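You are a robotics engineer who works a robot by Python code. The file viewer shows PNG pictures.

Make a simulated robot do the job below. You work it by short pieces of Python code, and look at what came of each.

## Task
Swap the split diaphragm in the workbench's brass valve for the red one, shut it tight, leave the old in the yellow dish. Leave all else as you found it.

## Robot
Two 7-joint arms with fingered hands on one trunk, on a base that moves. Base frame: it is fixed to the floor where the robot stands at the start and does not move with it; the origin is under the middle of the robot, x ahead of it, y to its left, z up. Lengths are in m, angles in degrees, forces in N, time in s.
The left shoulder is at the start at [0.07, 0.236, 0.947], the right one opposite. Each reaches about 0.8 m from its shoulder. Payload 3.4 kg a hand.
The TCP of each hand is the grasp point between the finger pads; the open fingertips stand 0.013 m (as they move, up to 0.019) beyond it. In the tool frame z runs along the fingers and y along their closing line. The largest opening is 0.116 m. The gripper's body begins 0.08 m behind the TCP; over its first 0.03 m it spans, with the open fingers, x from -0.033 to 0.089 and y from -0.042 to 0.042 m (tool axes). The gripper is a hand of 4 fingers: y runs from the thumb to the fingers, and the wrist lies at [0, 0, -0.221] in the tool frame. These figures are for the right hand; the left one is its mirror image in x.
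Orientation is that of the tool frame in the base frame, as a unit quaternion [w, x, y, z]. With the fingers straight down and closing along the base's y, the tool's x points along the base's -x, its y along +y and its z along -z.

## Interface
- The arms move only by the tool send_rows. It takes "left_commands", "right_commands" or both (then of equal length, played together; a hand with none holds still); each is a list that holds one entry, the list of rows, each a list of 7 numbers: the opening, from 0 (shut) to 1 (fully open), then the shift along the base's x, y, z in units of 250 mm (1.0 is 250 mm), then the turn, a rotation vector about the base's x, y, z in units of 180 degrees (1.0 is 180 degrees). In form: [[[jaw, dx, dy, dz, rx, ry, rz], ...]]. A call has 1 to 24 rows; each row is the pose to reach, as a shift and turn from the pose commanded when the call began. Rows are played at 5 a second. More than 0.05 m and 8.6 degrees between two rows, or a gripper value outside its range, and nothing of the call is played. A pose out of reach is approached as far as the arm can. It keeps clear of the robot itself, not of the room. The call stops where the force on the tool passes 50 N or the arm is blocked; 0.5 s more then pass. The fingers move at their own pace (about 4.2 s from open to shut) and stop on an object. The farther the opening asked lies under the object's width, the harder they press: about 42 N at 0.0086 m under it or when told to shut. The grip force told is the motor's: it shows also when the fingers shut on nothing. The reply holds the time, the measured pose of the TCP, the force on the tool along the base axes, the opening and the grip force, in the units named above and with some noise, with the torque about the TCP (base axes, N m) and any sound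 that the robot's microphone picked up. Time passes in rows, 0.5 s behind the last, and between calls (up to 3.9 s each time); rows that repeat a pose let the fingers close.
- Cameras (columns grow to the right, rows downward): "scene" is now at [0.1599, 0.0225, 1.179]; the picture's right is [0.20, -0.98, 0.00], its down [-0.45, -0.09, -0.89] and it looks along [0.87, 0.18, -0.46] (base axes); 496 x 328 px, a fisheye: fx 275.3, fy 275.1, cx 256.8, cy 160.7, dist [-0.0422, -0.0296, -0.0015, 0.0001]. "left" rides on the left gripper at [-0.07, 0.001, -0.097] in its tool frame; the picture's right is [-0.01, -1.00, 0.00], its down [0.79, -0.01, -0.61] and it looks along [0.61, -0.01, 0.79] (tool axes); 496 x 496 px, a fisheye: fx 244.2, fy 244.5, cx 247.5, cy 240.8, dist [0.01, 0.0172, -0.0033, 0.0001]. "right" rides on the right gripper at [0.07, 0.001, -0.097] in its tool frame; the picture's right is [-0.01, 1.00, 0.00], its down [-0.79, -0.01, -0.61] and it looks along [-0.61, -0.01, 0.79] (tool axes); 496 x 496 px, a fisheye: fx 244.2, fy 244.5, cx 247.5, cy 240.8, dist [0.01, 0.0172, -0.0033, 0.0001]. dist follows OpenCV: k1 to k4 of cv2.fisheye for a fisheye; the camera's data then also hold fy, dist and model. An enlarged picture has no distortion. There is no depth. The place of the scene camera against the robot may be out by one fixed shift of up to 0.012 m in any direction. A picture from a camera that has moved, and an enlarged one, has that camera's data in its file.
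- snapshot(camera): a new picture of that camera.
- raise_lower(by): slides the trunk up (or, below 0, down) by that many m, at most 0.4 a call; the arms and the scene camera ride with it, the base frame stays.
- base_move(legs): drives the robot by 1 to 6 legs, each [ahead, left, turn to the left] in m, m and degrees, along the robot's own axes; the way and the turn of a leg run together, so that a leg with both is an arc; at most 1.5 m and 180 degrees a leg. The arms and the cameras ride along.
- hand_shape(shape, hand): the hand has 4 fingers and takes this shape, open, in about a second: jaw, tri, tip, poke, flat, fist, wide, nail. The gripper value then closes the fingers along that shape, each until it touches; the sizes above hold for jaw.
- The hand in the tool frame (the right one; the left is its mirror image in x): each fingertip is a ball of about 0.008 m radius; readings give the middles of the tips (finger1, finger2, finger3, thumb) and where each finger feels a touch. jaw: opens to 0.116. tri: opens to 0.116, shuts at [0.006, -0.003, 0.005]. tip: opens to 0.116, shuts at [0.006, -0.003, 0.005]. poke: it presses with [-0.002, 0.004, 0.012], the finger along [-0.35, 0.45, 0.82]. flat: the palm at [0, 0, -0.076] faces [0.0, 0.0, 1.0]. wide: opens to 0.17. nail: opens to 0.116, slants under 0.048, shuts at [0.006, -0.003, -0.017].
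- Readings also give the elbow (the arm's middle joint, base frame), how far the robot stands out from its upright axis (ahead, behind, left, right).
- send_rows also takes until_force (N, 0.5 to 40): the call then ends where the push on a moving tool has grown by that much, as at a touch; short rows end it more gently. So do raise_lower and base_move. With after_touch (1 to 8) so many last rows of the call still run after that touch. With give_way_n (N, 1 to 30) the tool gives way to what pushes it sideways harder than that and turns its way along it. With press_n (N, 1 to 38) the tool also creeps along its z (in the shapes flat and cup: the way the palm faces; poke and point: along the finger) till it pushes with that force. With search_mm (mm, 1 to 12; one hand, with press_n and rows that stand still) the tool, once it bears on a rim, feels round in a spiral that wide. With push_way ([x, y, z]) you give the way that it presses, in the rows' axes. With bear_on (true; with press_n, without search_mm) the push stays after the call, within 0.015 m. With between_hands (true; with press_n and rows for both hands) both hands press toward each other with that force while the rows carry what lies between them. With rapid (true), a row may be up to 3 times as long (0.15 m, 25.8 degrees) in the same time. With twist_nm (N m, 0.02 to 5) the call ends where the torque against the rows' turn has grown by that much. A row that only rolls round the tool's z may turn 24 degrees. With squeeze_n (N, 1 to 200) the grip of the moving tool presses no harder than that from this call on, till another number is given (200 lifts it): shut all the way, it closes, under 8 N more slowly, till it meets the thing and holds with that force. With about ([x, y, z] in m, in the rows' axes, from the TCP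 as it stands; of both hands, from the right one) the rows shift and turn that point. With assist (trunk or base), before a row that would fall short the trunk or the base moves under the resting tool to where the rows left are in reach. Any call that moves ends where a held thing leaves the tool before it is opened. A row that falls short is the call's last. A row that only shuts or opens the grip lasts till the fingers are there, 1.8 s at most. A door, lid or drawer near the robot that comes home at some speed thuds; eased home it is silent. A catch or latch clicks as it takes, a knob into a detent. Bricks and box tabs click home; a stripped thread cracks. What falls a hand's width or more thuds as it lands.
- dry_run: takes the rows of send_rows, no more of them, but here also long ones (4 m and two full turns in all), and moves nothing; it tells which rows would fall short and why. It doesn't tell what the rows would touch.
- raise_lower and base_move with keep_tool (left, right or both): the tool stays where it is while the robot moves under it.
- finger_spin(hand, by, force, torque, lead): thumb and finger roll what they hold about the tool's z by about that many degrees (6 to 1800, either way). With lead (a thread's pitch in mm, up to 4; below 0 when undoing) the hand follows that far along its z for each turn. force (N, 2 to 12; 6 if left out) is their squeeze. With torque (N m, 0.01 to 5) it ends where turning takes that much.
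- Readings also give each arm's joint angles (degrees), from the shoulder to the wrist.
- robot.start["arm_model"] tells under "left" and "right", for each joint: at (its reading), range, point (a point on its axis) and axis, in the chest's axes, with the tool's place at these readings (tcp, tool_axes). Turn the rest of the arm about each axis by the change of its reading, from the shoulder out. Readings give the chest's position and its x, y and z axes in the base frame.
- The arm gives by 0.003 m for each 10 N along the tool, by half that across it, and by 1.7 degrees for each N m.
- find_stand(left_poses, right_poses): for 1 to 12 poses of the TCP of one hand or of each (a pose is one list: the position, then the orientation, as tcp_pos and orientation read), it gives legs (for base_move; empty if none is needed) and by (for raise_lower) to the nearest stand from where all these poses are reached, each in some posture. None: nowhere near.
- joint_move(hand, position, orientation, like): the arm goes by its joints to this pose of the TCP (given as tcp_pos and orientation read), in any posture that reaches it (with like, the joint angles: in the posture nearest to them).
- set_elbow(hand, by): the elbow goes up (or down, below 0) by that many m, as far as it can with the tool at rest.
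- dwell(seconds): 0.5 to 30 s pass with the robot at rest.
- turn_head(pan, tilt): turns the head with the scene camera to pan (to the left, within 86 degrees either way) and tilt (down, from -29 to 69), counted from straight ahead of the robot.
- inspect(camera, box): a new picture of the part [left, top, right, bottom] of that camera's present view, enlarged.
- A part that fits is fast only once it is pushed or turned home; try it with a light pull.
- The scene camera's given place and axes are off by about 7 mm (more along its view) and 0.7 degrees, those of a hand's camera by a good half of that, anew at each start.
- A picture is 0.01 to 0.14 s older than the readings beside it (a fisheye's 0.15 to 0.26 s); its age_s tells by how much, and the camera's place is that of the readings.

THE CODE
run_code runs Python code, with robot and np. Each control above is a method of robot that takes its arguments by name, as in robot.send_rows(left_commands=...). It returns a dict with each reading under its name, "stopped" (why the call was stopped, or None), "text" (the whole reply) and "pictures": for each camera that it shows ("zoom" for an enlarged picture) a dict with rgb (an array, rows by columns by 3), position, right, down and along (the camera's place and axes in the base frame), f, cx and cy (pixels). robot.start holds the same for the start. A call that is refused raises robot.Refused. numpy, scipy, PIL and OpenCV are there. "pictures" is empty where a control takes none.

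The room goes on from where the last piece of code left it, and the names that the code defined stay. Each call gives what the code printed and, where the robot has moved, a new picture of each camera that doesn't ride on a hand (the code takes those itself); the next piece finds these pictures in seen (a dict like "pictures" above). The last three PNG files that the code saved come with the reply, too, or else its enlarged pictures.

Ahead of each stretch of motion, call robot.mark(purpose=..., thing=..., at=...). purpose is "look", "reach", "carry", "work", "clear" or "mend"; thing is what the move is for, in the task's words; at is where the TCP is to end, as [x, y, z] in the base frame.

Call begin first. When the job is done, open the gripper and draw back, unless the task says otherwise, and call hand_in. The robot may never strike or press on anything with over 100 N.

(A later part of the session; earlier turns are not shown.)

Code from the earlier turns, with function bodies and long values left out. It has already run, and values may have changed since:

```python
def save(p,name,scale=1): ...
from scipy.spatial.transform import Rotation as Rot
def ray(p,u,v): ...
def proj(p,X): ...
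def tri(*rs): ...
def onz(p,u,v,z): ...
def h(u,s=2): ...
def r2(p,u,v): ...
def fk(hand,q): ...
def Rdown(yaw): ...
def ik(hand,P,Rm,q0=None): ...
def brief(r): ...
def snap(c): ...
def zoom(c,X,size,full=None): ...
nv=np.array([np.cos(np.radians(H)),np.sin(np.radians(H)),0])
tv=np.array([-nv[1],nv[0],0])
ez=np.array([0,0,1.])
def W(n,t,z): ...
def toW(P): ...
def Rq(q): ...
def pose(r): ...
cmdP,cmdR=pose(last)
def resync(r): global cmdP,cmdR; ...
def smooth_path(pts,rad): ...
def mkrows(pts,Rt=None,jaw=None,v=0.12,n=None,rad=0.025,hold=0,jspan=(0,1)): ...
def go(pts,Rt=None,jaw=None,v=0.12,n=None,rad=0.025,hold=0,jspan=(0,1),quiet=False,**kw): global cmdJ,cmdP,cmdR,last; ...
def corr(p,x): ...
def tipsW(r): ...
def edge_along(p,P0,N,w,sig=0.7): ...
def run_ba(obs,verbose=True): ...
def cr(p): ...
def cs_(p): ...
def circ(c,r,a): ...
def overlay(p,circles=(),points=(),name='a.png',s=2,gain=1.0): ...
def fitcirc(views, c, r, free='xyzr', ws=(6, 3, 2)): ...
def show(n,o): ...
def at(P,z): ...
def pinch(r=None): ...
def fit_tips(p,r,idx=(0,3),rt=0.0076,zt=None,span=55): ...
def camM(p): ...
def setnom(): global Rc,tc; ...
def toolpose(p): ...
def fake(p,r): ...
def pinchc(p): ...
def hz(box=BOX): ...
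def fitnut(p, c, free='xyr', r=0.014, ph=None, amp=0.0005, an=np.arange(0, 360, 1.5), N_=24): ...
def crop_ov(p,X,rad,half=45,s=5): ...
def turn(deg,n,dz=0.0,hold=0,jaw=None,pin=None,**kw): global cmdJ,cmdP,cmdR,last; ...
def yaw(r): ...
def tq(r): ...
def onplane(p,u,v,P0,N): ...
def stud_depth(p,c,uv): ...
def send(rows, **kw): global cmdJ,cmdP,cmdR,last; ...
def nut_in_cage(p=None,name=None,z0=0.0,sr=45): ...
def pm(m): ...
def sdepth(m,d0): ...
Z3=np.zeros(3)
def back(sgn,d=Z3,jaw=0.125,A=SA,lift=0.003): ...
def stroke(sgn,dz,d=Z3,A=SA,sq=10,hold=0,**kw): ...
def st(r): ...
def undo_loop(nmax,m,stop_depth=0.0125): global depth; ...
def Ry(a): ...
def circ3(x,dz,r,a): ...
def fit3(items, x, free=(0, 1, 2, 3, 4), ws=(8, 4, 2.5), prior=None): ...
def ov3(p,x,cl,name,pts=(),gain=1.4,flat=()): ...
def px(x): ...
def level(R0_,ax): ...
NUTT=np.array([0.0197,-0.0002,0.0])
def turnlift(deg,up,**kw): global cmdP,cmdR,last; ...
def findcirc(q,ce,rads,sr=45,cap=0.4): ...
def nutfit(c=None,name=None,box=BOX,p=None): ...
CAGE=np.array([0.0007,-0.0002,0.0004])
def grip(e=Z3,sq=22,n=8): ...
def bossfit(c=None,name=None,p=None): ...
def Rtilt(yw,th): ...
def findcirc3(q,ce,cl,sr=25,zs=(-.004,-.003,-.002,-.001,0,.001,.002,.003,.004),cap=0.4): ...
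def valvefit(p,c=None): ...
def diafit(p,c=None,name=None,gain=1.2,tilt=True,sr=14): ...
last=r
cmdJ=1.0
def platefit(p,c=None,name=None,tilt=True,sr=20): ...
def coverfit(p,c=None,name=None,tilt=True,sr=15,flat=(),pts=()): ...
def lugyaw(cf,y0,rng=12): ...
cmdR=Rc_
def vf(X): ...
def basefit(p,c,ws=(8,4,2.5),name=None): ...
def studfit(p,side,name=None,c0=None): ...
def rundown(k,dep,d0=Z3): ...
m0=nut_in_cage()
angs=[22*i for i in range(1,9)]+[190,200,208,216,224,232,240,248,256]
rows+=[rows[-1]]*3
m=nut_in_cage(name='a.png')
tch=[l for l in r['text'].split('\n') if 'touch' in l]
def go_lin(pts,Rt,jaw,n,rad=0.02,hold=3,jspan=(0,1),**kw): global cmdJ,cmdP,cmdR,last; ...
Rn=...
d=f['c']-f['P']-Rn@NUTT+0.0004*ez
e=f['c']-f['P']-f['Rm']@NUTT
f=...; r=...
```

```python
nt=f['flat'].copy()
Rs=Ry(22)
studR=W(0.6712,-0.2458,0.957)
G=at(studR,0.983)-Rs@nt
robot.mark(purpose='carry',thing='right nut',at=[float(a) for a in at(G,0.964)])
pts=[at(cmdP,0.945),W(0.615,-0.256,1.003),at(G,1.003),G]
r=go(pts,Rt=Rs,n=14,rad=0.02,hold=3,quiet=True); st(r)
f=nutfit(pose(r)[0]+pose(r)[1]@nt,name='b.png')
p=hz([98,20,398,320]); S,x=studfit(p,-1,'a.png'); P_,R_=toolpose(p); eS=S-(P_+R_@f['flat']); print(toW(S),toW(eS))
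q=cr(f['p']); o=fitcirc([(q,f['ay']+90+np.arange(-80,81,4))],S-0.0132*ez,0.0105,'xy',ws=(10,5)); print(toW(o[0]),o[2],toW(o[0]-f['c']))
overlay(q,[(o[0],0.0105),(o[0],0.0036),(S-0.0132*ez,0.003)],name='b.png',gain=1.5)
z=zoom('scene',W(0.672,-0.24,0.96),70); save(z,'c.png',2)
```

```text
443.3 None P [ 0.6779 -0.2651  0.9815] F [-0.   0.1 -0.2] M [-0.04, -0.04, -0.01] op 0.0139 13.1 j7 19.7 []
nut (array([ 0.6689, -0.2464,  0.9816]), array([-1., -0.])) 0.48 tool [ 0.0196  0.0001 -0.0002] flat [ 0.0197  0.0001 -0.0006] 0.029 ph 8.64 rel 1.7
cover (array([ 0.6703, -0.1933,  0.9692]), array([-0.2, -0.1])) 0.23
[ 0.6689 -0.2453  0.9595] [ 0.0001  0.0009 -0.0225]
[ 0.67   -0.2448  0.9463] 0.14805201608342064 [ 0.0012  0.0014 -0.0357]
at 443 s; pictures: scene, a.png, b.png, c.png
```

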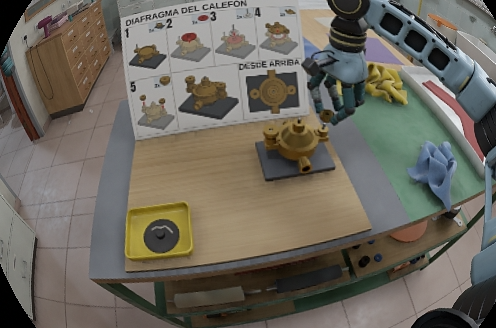

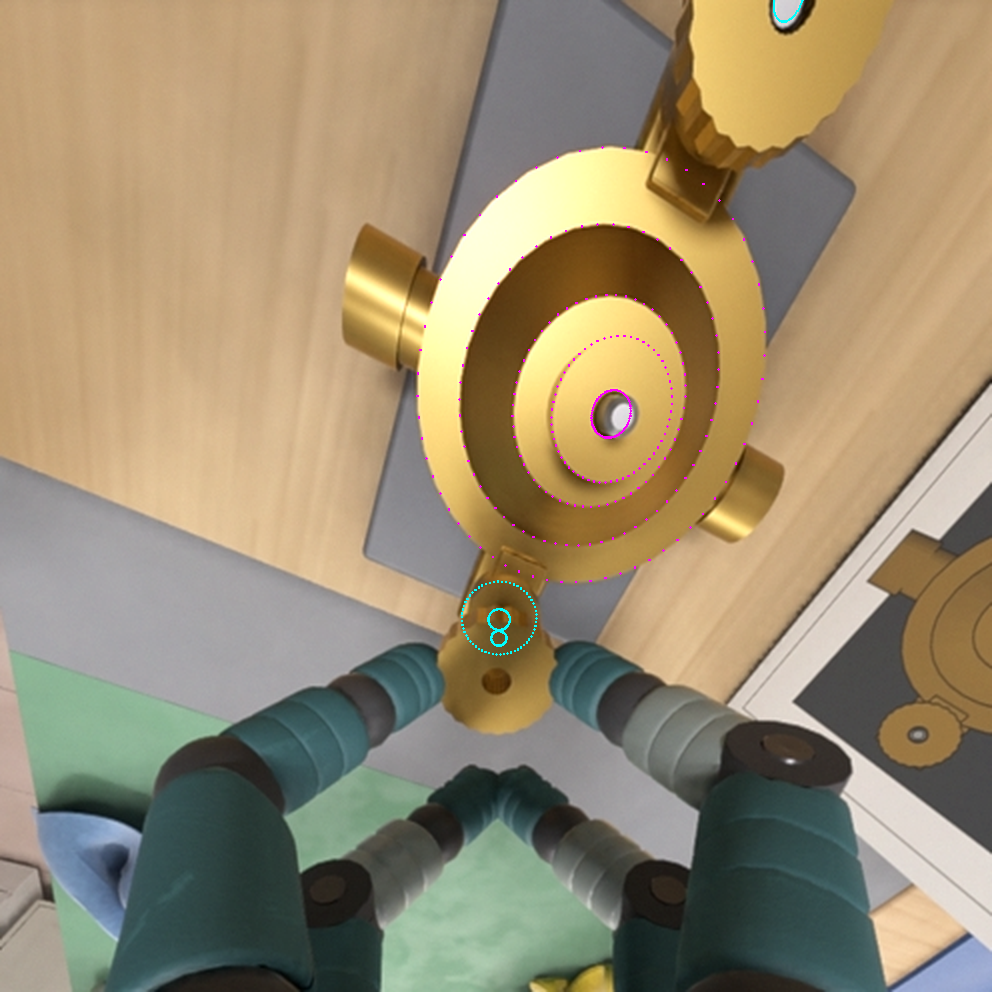

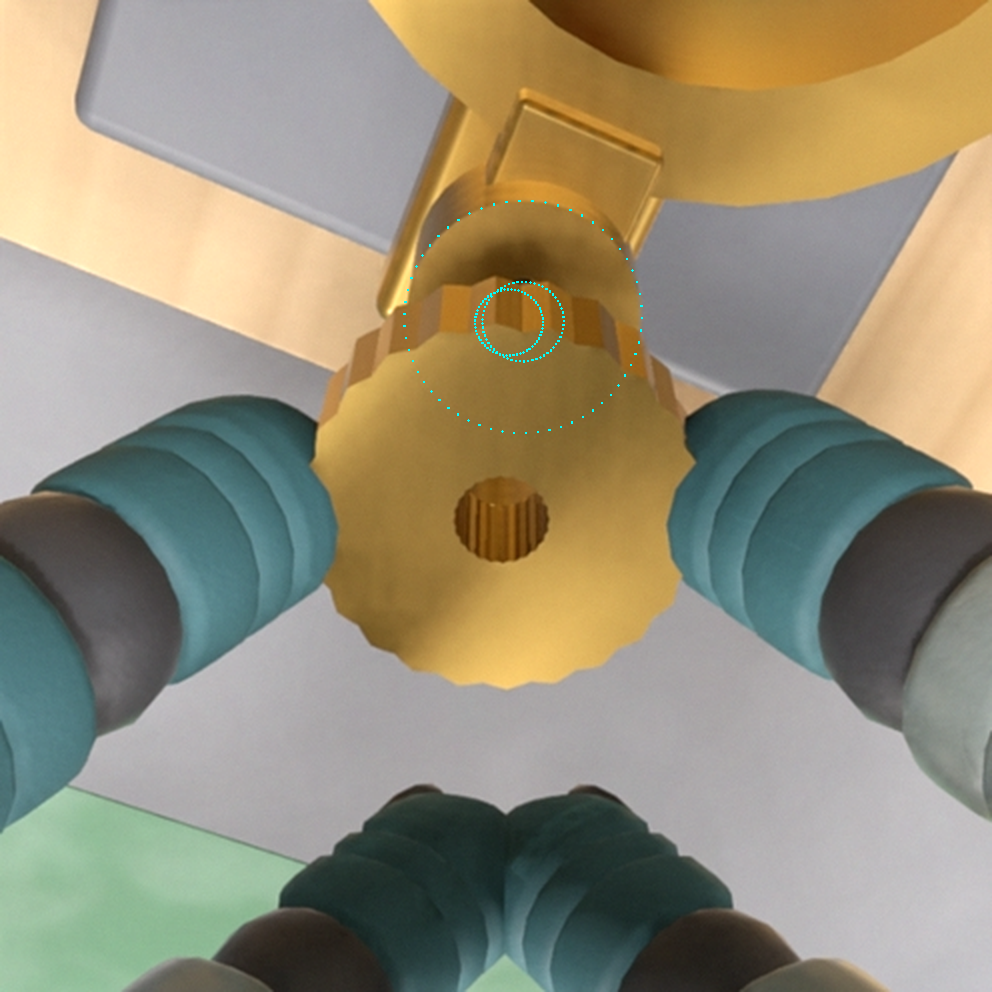

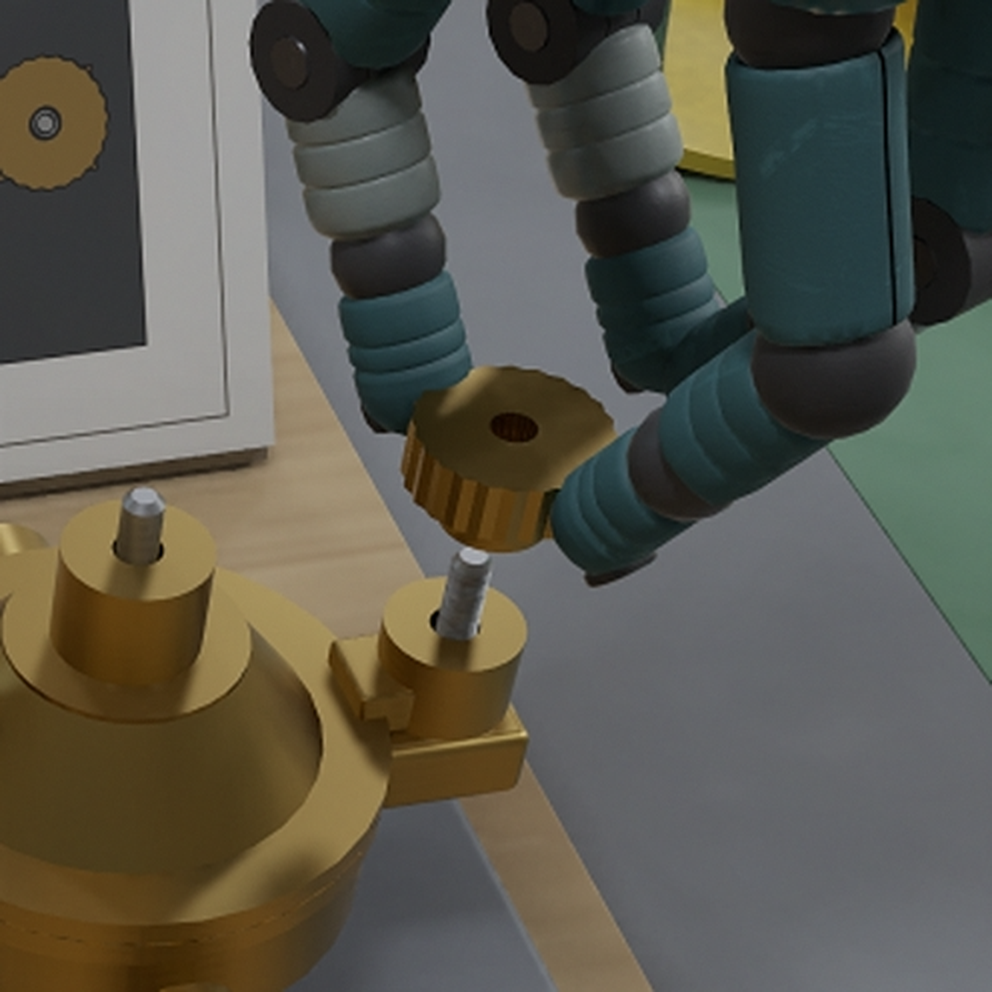

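```python
e=0.0002*nv+0.0007*tv
zs=[0.0015,0.004,0.007,0.0095,0.012,0.0135,0.015,0.016,0.017,0.018,0.019]
rows=[(0,e*min(1,(i+1)/2)-z_*ez,0) for i,z_ in enumerate(zs)]; rows+=[rows[-1]]*2
r=send(rows,until_force=2.5); st(r)
f=nutfit(pose(r)[0]+pose(r)[1]@nt,name='a.png'); print(sdepth(f,0.006))
p=hz([98,20,398,320]); S,x=studfit(p,-1); P_,R_=toolpose(p); print(toW(S),toW(S-(P_+R_@f['flat'])))
z=zoom('scene',W(0.672,-0.24,0.955),70); save(z,'c.png',2)
```

```text
446.4 stopped in row 13 (right hand): the force on the tool changed by as much as was asked; the commanded pose now lies on the row's line, as far along as the tool got P [ 0.6777 -0.2631  0.9628] F [ 0.7 -0.1  1.6] M [0.01, -0.03, 0.01] op 0.0136 12.6 j7 19.9 []
nut (array([ 0.6707, -0.2451,  0.9648]), array([-1.1, -0.5])) 0.54 tool [0.0194 0.     0.    ] flat [ 0.0197  0.     -0.0007] 0.024 ph 8.66 rel 1.6
(np.float64(0.00594), 0.01)
cover (array([ 0.6716, -0.1931,  0.9699]), array([-0.1, -0. ])) 0.22
[ 0.6702 -0.2451  0.9602] [-0.0004 -0.0003 -0.0053]
at 446 s; pictures: scene, a.png, c.png
```

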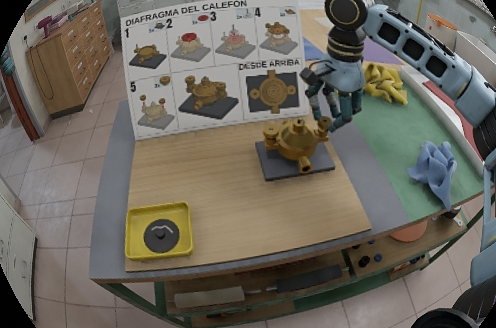

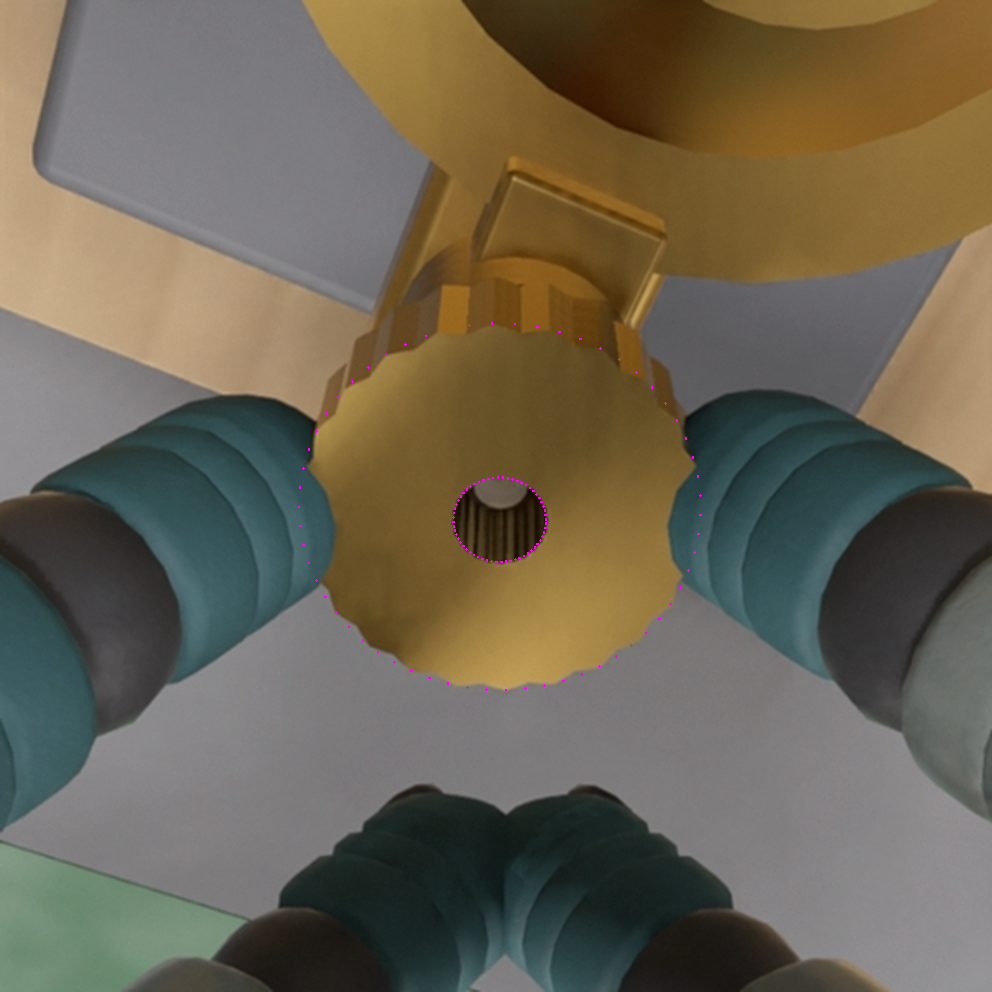

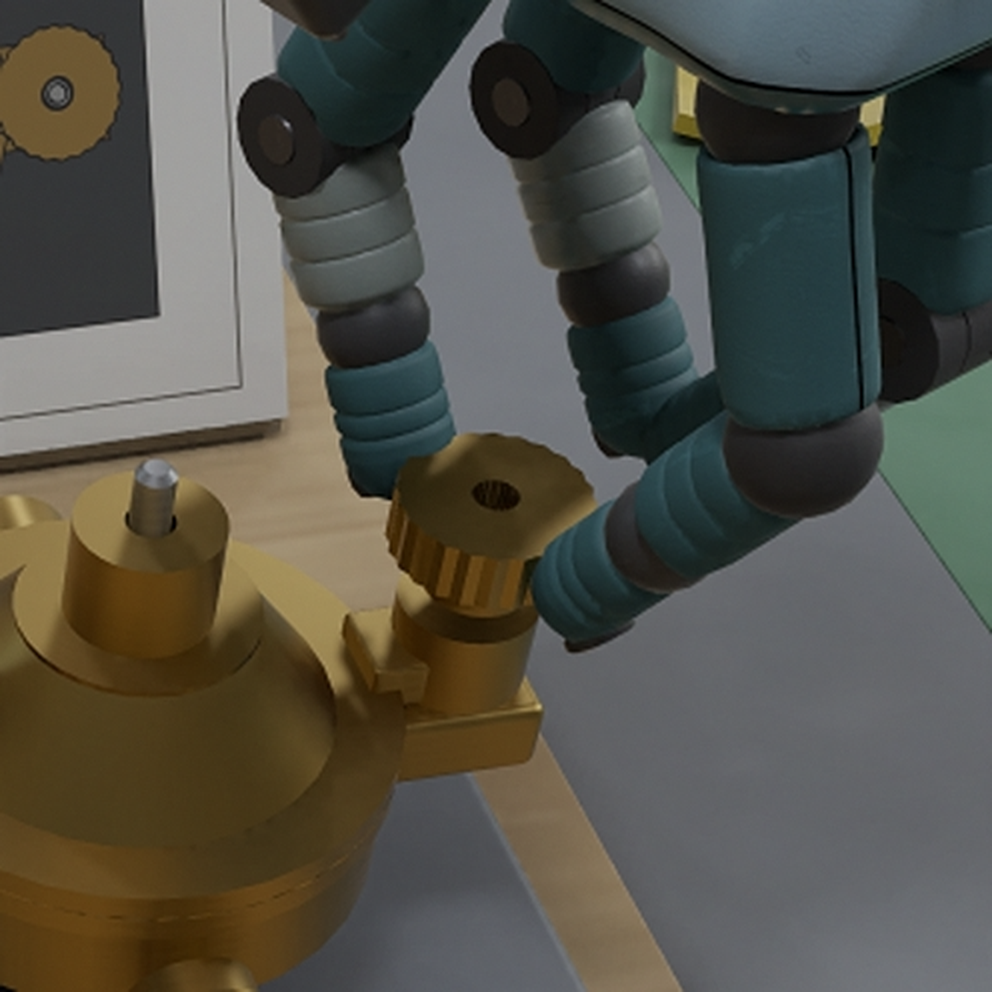

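```python
phR0=f['ph']
Rm=f['Rm']; d=Rm@(f['flat']-CAGE)
robot.mark(purpose='work',thing='right nut',at=[float(a) for a in cmdP+d-0.004*ez])
rows=[(0.33,Z3,0)]+[(0.33,d*s,6*s) for s in (0.2,0.55,0.85,1)]+[(0.125,d,6)]
r=send(rows); st(r); print([l for l in r['text'].split('\n') if 'touch' in l])
m=nut_in_cage(name='b.png'); pm(m); e=m['Rm']@(m['tool']-CAGE); print(sdepth(m,0.006),toW(e))
if np.linalg.norm(e)<0.002:
    r=back(+1,0.7*e if np.linalg.norm(e)>0.0006 else Z3,A=169); st(r)
    m=nut_in_cage(); pm(m); e=m['Rm']@(m['tool']-CAGE); print(toW(e))
    if np.linalg.norm(e)<0.002 and r['right_joint angles'][6]+315<168:
        r=stroke(-1,-0.00086,hold=1); st(r)
        m=nut_in_cage(name='a.png'); pm(m); print(sdepth(m,0.0052))
```

```text
450.0 None P [ 0.6708 -0.2452  0.9632] F [-0.1 -0.   0.3] M [-0.03, -0.02, -0.03] op 0.0147 0.0 j7 17.2 []
[]
nut [ 0.6704 -0.2467  0.965 ] {'tool': array([ 0.0008, -0.0003,  0.0001]), 'off': array([-0.0006,  0.0006, -0.    ]), 'res': 0.019, 'phrel': 10.7}
(np.float64(0.00595), 0.02) [-0.0001  0.0001  0.0003]
452.5 None P [ 0.6714 -0.2444  0.9646] F [-0.6 -0.1 -1.4] M [0.0, 0.0, -0.01] op 0.0149 0.2 j7 -151.4 []
nut [ 0.6717 -0.2465  0.9641] {'tool': array([0.0005, 0.0001, 0.0008]), 'off': array([ 0.    , -0.0005, -0.0008]), 'res': 0.012, 'phrel': 8.1}
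[-0.0004  0.0001 -0.0004]
457.3 None P [ 0.6719 -0.2458  0.9629] F [-1.4  0.9 -0.5] M [0.0, -0.04, 0.01] op 0.0 7.3 j7 163.3 []
nut [ 0.6737 -0.247   0.9629] {'tool': array([ 0.0009, -0.0008, -0.0004]), 'off': array([0.0012, 0.0003, 0.0004]), 'res': 0.016, 'phrel': 1.6}
(np.float64(0.00507), 0.21)
at 457 s; pictures: scene, b.png, a.png
```

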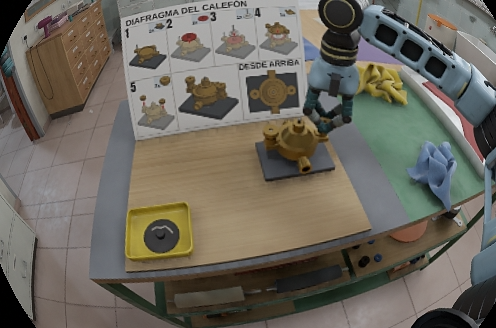

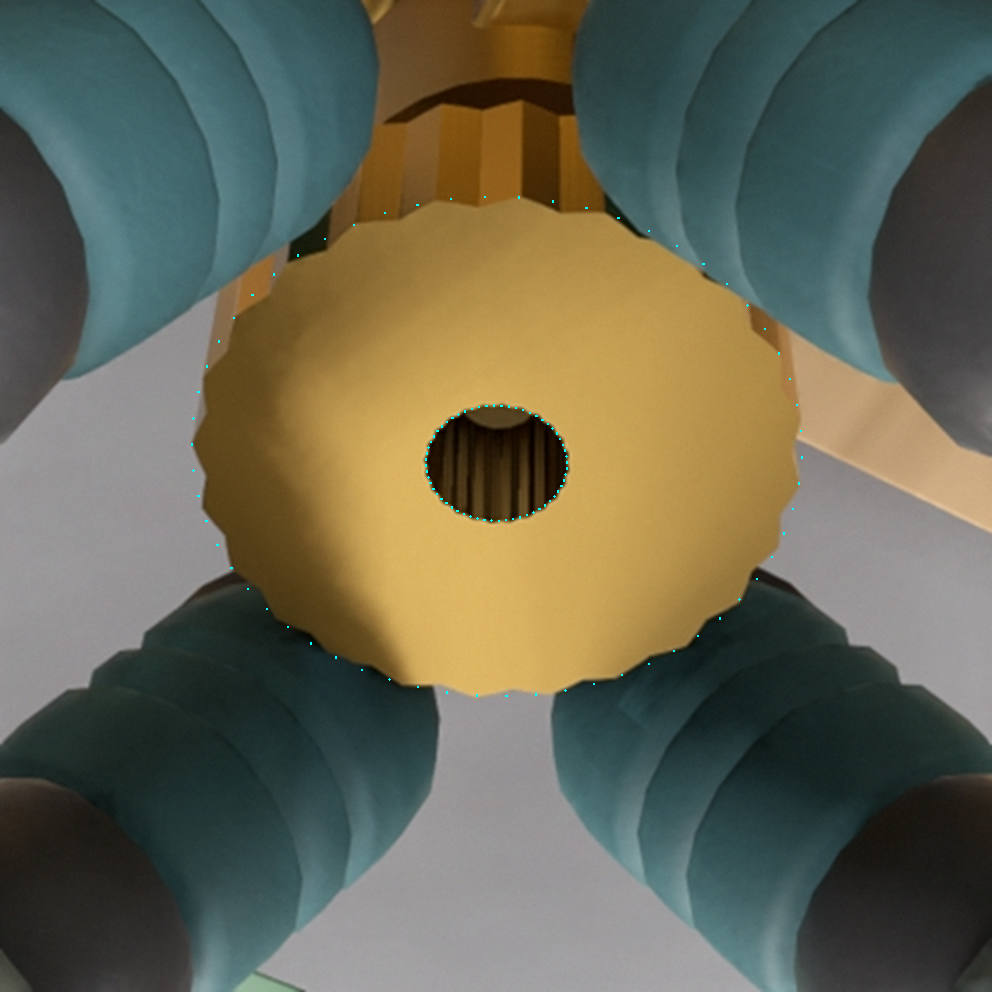

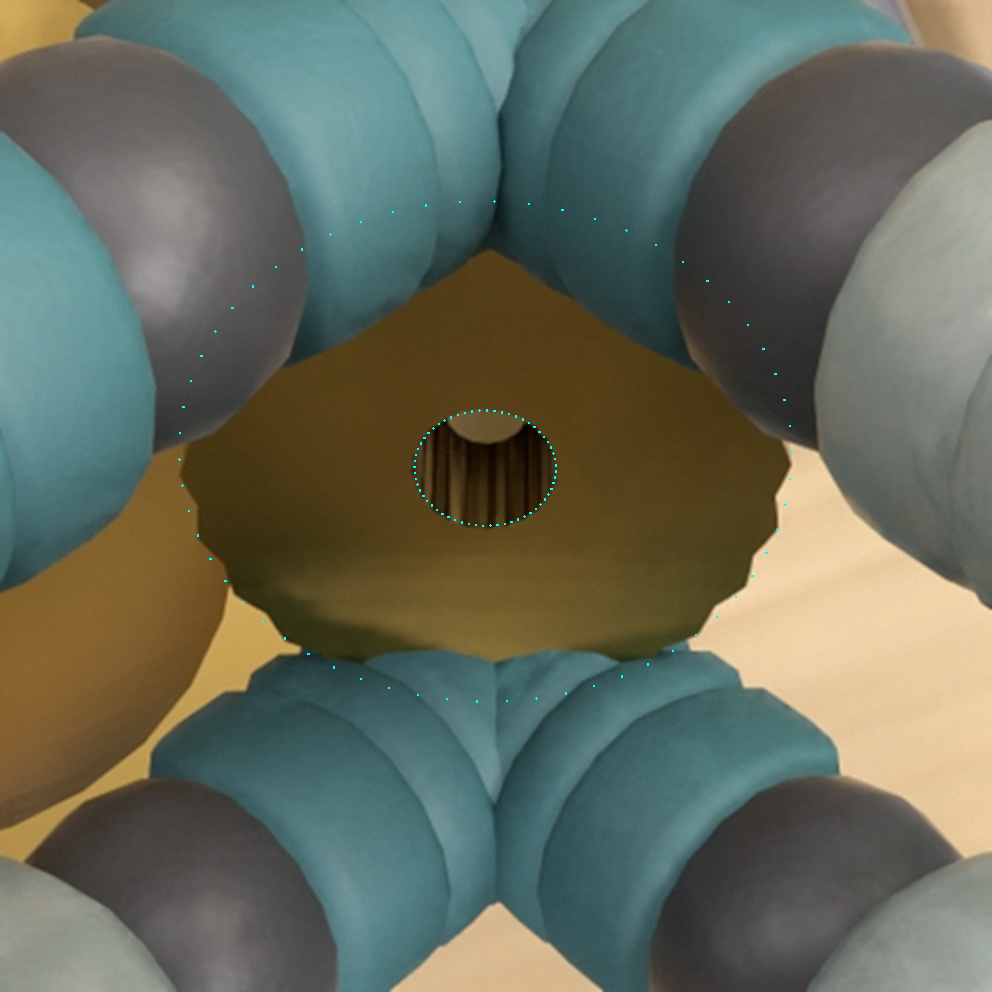

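```python
dep=rundown(3,0.00507)
```

```text
open [-0.0002  0.0001  0.0004] 0.021
466.2 None P [ 0.6708 -0.2461  0.9624] F [-0.8 -0.7 -0.3] M [-0.03, 0.02, 0.07] op 0.0 10.2 j7 163.2 []
nut [ 0.6716 -0.2467  0.9634] {'tool': array([ 0.0009, -0.0004, -0.0007]), 'off': array([ 0.001 , -0.    ,  0.0007]), 'res': 0.014, 'phrel': 9.4}
(np.float64(0.00421), 0.2)
open [-0.0002  0.0001  0.0003] 0.015
475.0 None P [ 0.6713 -0.2466  0.9615] F [-0.3  0.4 -0.1] M [-0.01, -0.01, 0.03] op 0.0002 7.0 j7 163.2 []
nut [ 0.6716 -0.2465  0.9604] {'tool': array([ 0.0008, -0.0007, -0.0007]), 'off': array([0.001 , 0.0002, 0.0007]), 'res': 0.012, 'phrel': 6.8}
(np.float64(0.00339), 0.09)
open [-0.      0.      0.0002] 0.014
484.0 None P [ 0.6711 -0.2441  0.9603] F [-0.9  0.3 -0.2] M [0.0, 0.02, 0.03] op 0.0003 7.3 j7 163.3 []
nut [ 0.6709 -0.246   0.9619] {'tool': array([ 0.0008, -0.0001, -0.    ]), 'off': array([ 0.0007, -0.0002,  0.    ]), 'res': 0.014, 'phrel': 4.5}
(np.float64(0.00255), 0.09)
at 484 s; pictures: scene, a.png
```

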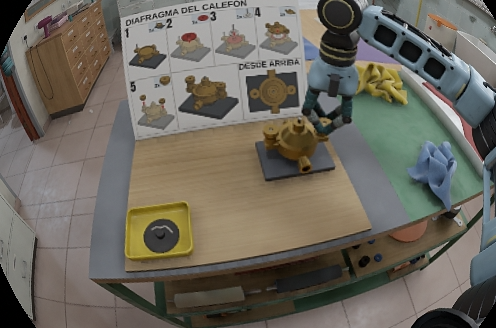

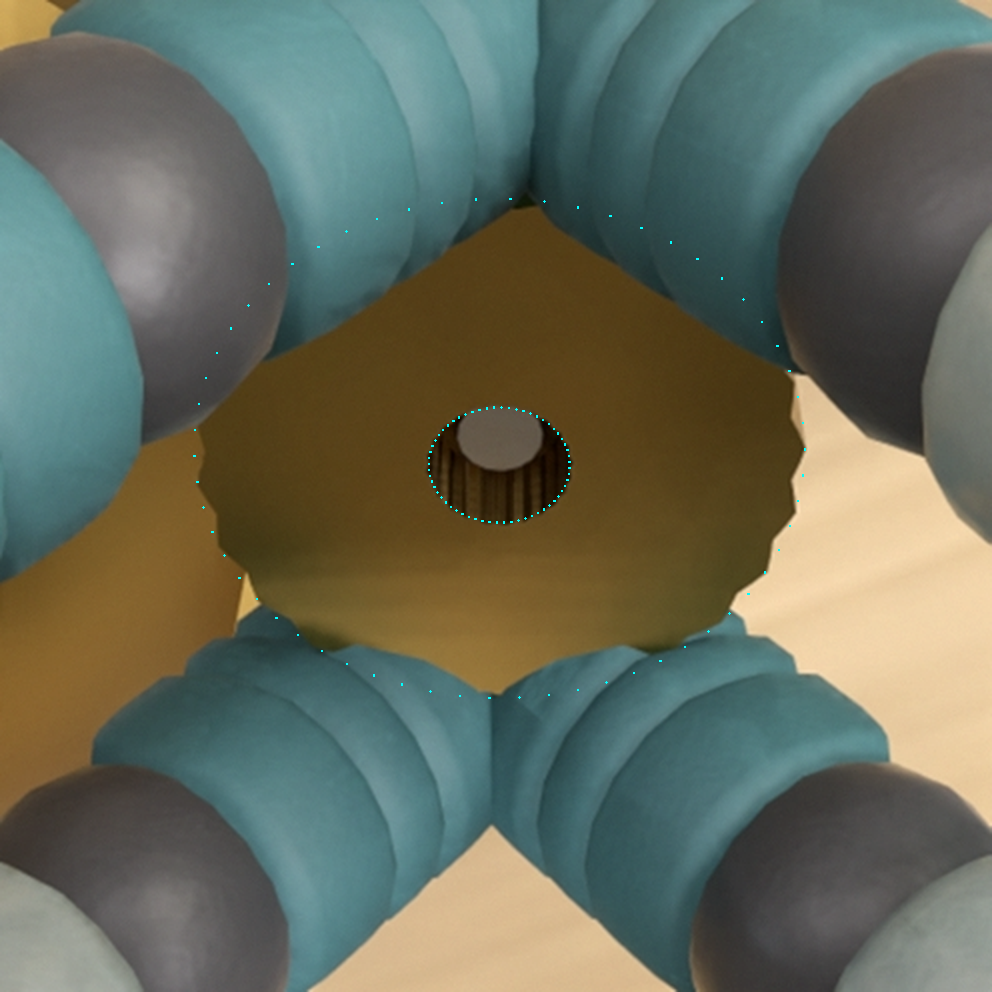

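```python
r=back(+1); 
m0=nut_in_cage(); pm(m0); print(m0['ph'],m0['ay'],sdepth(m0,0.0025))
r=stroke(-1,-0.00048,A=175,hold=1); st(r)
m=nut_in_cage(); pm(m); print(m['ph'],m['ay'],sdepth(m,0.0021))
Rp=Rot.from_euler('z',6,degrees=True).as_matrix()@cmdR
d=m['Rm']@m['tool']-Rp@(NUTT+np.array([-0.0003,0,0.0003]))
rows=[(0.33,Z3,0)]+[(0.33,d*s,6*s) for s in (0.2,0.55,0.85,1,1,1)]
r=send(rows); st(r); print([l for l in r['text'].split('\n') if 'touch' in l])
f=nutfit(name='a.png'); e=f['c']-f['P']-f['Rm']@NUTT; print(toW(e),sdepth(f,0.0021),f['ay'])
```

```text
nut [ 0.671  -0.2478  0.9616] {'tool': array([ 0.0005,  0.0002, -0.0001]), 'off': array([-0.0001, -0.0005,  0.0001]), 'res': 0.016, 'phrel': 6.2}
8.44 -162.7975001158156 (np.float64(0.00252), 0.11)
491.5 None P [ 0.672  -0.2454  0.9578] F [0.8 1.3 0.4] M [0.07, 0.0, 0.01] op 0.0001 10.1 j7 23.5 []
nut [ 0.6705 -0.2455  0.9603] {'tool': array([ 0.001 , -0.0005, -0.0016]), 'off': array([-0.0008,  0.0008,  0.0016]), 'res': 0.022, 'phrel': 1.1}
7.98 21.906025768710983 (np.float64(0.00214), 0.03)
493.7 None P [ 0.6801 -0.2616  0.9631] F [0.3 0.1 0.3] M [0.0, 0.01, 0.01] op 0.0373 0.0 j7 14.1 []
[]
nut (array([ 0.6709, -0.246 ,  0.9615]), array([0.8, 0.3])) 0.51 tool [0.019  0.     0.0013] flat [0.0187 0.0001 0.0018] 0.021 ph 7.2 rel 9.4
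[ 0.0007 -0.0007 -0.0018] (np.float64(0.00205), 0.09) 27.770753304894686
at 494 s; pictures: scene, a.png
```

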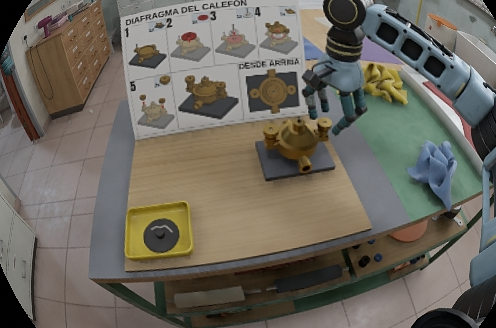

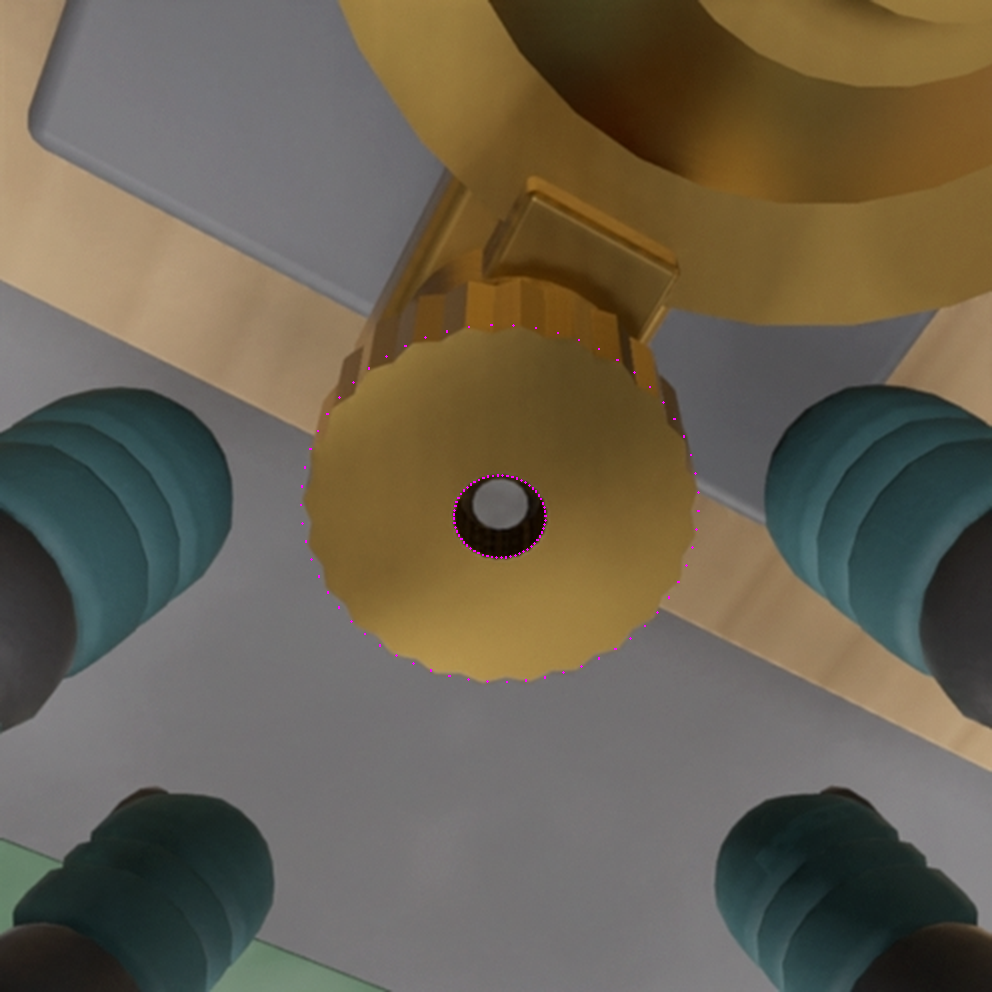

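```python
r=grip(0.5*e,sq=24,n=3); st(r); print(tq(r),[l for l in r['text'].split('\n') if 'touch' in l])
f1=nutfit(name='b.png'); print(sdepth(f1,0.002),f1['ay'])
if r['right_finger_force']>15 and r['right_opening']>0.011:
    pn=f1['flat']*np.array([1,1,0])+np.array([-0.0005,0,0.005])
    r=turn(-37,8,hold=2,pin=pn,twist_nm=0.2); st(r); print(tq(r),[l for l in r['text'].split('\n') if 'touch' in l])
    f2=nutfit(name='a.png'); print(sdepth(f2,0.002),f2['ay'])
```

```text
495.0 None P [ 0.6806 -0.2627  0.9612] F [-0.5 -0.3  0.3] M [-0.03, 0.01, -0.04] op 0.0188 0.0 j7 13.9 []
[-0.0307  0.0044 -0.0503] ['right_touch: [[0.0178, 0.0142, 0.0055], -, -, [0.0202, -0.0145, 0.0053]]']
nut (array([ 0.6708, -0.2449,  0.9597]), array([ 0. , -0.4])) 0.52 tool [ 0.0198 -0.0007  0.0006] flat [ 0.0199 -0.0007  0.0005] 0.02 ph 7.0 rel 9.2
(np.float64(0.00208), 0.08) 27.77131361249456
at 495 s; pictures: scene, b.png
```

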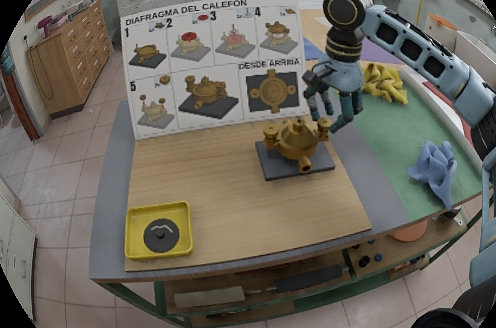

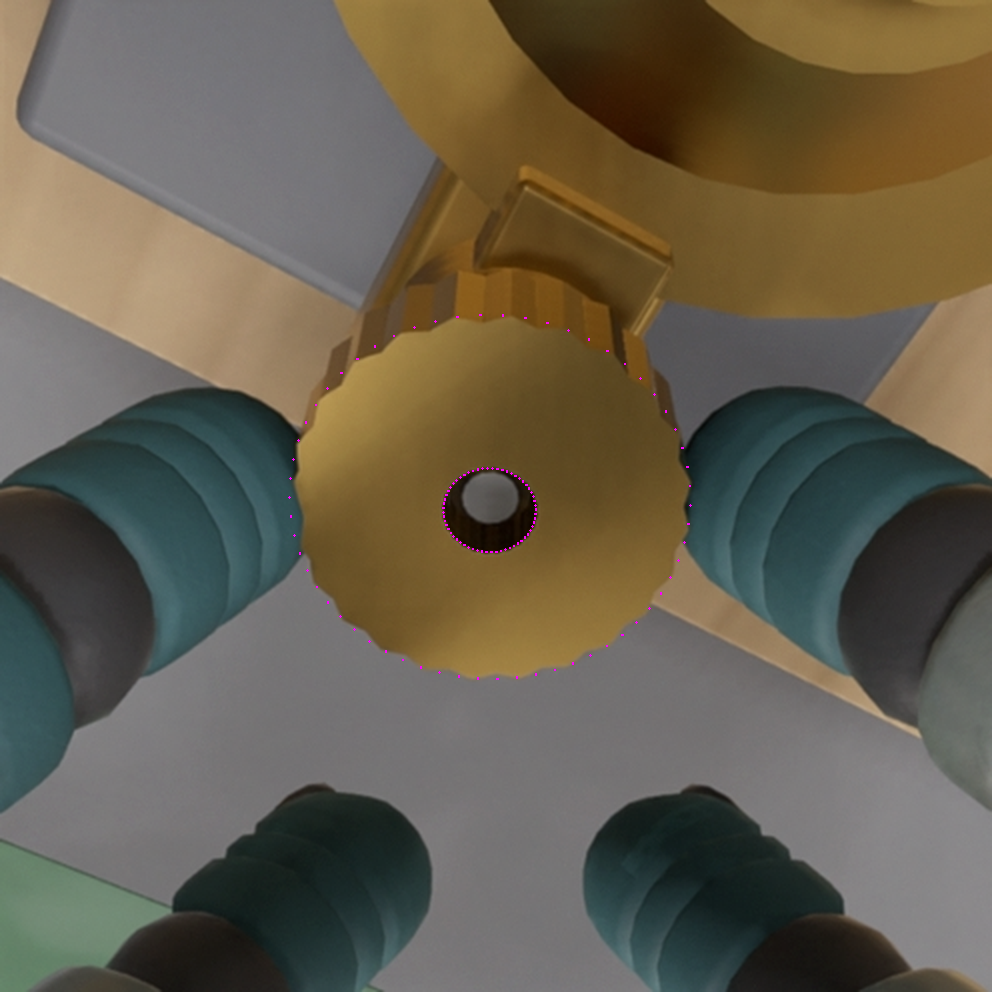

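```python
f1=nutfit(name='b.png'); print(sdepth(f1,0.002),f1['ay'])
if abs(f1['flat'][0]-0.0197)<0.0015:
    pn=f1['flat']*np.array([1,1,0])+np.array([-0.0005,0,0.005])
    r=turn(-37,8,hold=2,pin=pn,twist_nm=0.2); st(r); print(tq(r),[l for l in r['text'].split('\n') if 'touch' in l])
    f2=nutfit(name='a.png'); print(sdepth(f2,0.002),f2['ay'])
```

```text
nut (array([ 0.6708, -0.2449,  0.9597]), array([ 0.1, -0.4])) 0.51 tool [ 0.0198 -0.0007  0.0006] flat [ 0.0199 -0.0007  0.0005] 0.022 ph 7.01 rel 9.2
(np.float64(0.00208), 0.1) 27.77131361249456
497.2 None P [ 0.6681 -0.2641  0.9604] F [ 0.7 -0.   0.5] M [-0.02, -0.05, 0.01] op 0.0147 10.5 j7 52.0 []
[-0.03   -0.0494  0.0236] ['right_touch: [[0.0187, 0.0139, 0.0043], -, -, [0.0188, -0.0127, 0.0034]]']
nut (array([ 0.671 , -0.2449,  0.9622]), array([ 1., -0.])) 0.53 tool [ 0.0203 -0.     -0.0002] flat [ 0.02   -0.      0.0004] 0.016 ph 1.46 rel 10.4
(np.float64(0.00198), 0.02) -8.899495382121072
at 497 s; pictures: scene, b.png, a.png
```

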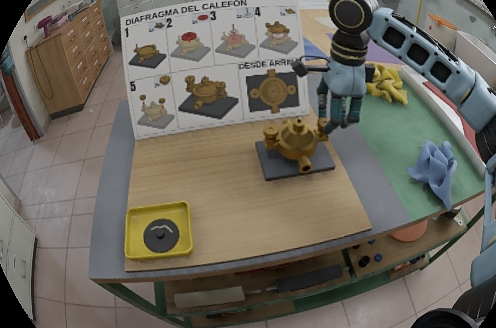

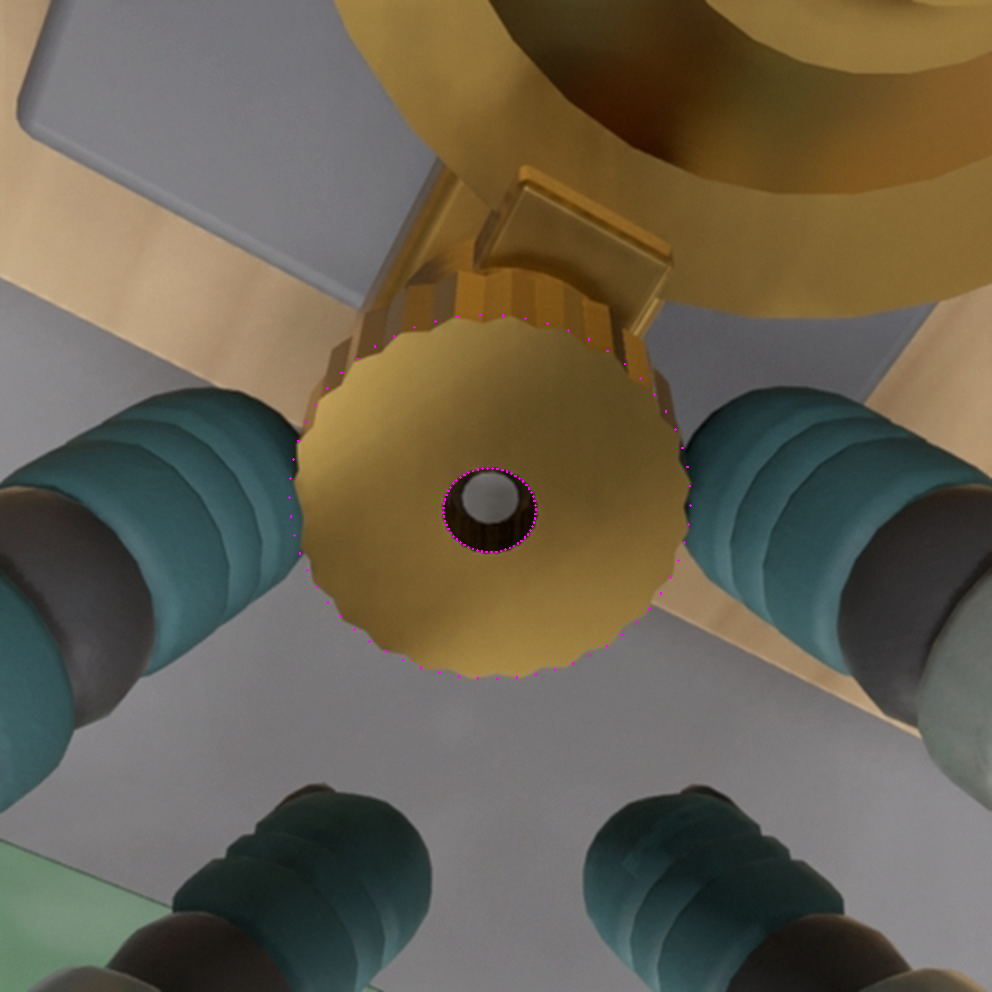

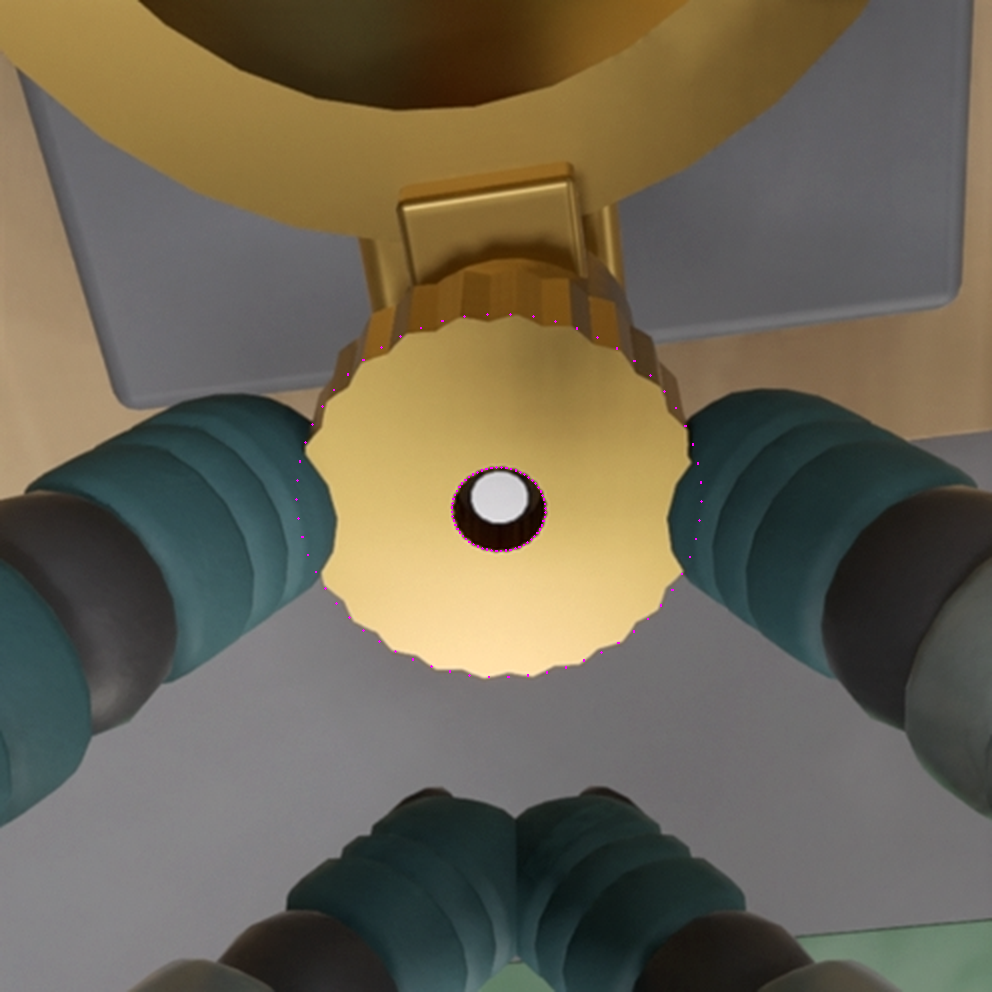

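```python
pn=f2['flat']*np.array([1,1,0])+np.array([-0.0005,0,0.005])
r=turn(-22,6,hold=2,pin=pn,twist_nm=0.2,squeeze_n=25); st(r); print(tq(r)); brief(r)
f3=nutfit(name='a.png'); print(sdepth(f3,0.002),f3['ay'])
```

```text
499.3 None P [ 0.6606 -0.263   0.9608] F [ 0.  -1.1 -0.4] M [-0.04, -0.02, 0.05] op 0.0143 10.6 j7 75.3 []
[-0.0266 -0.0181  0.0613]
clock: 499.3
right_tcp_pos: [0.7092, 0.0507, 0.9608]
right_orientation: [-0.003, 0.738, 0.675, -0.002]
right_force: [-0.8, -0.7, 0.6]
right_mean force: [0.52, -0.97, -0.45]
right_moment: [-0.04, -0.02, 0.05]
right_opening: 0.0143
right_finger_force: 10.6
right_shape: tip
right_fingertips: [[0.0192, 0.0181, 0.004], [-0.0186, 0.0069, 0.004], [-0.0193, -0.0038, 0.0031], [0.0175, -0.0191, 0.0042]]
right_touch: [[0.0197, 0.0147, 0.004], -, -, [0.0184, -0.0136, 0.0039]]
right_joint angles: [95.0, 52.5, -80.6, 96.2, 94.9, -102.9, 75.3]
right joints allow a turn about the tool's z of: [90.0, -240.0]
robot x, y, heading: [0.1652, 0.067, 25.8]
chest position: [0.1636, 0.065, 1.0927]
nut (array([ 0.6729, -0.2448,  0.9619]), array([ 0.7, -0.5])) 0.41 tool [ 0.0212 -0.0001 -0.0002] flat [ 0.021  -0.0001  0.0003] 0.022 ph 13.3 rel 14.2
(np.float64(0.0019), 0.01) -30.898109260653133
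at 499 s; pictures: scene, a.png
```

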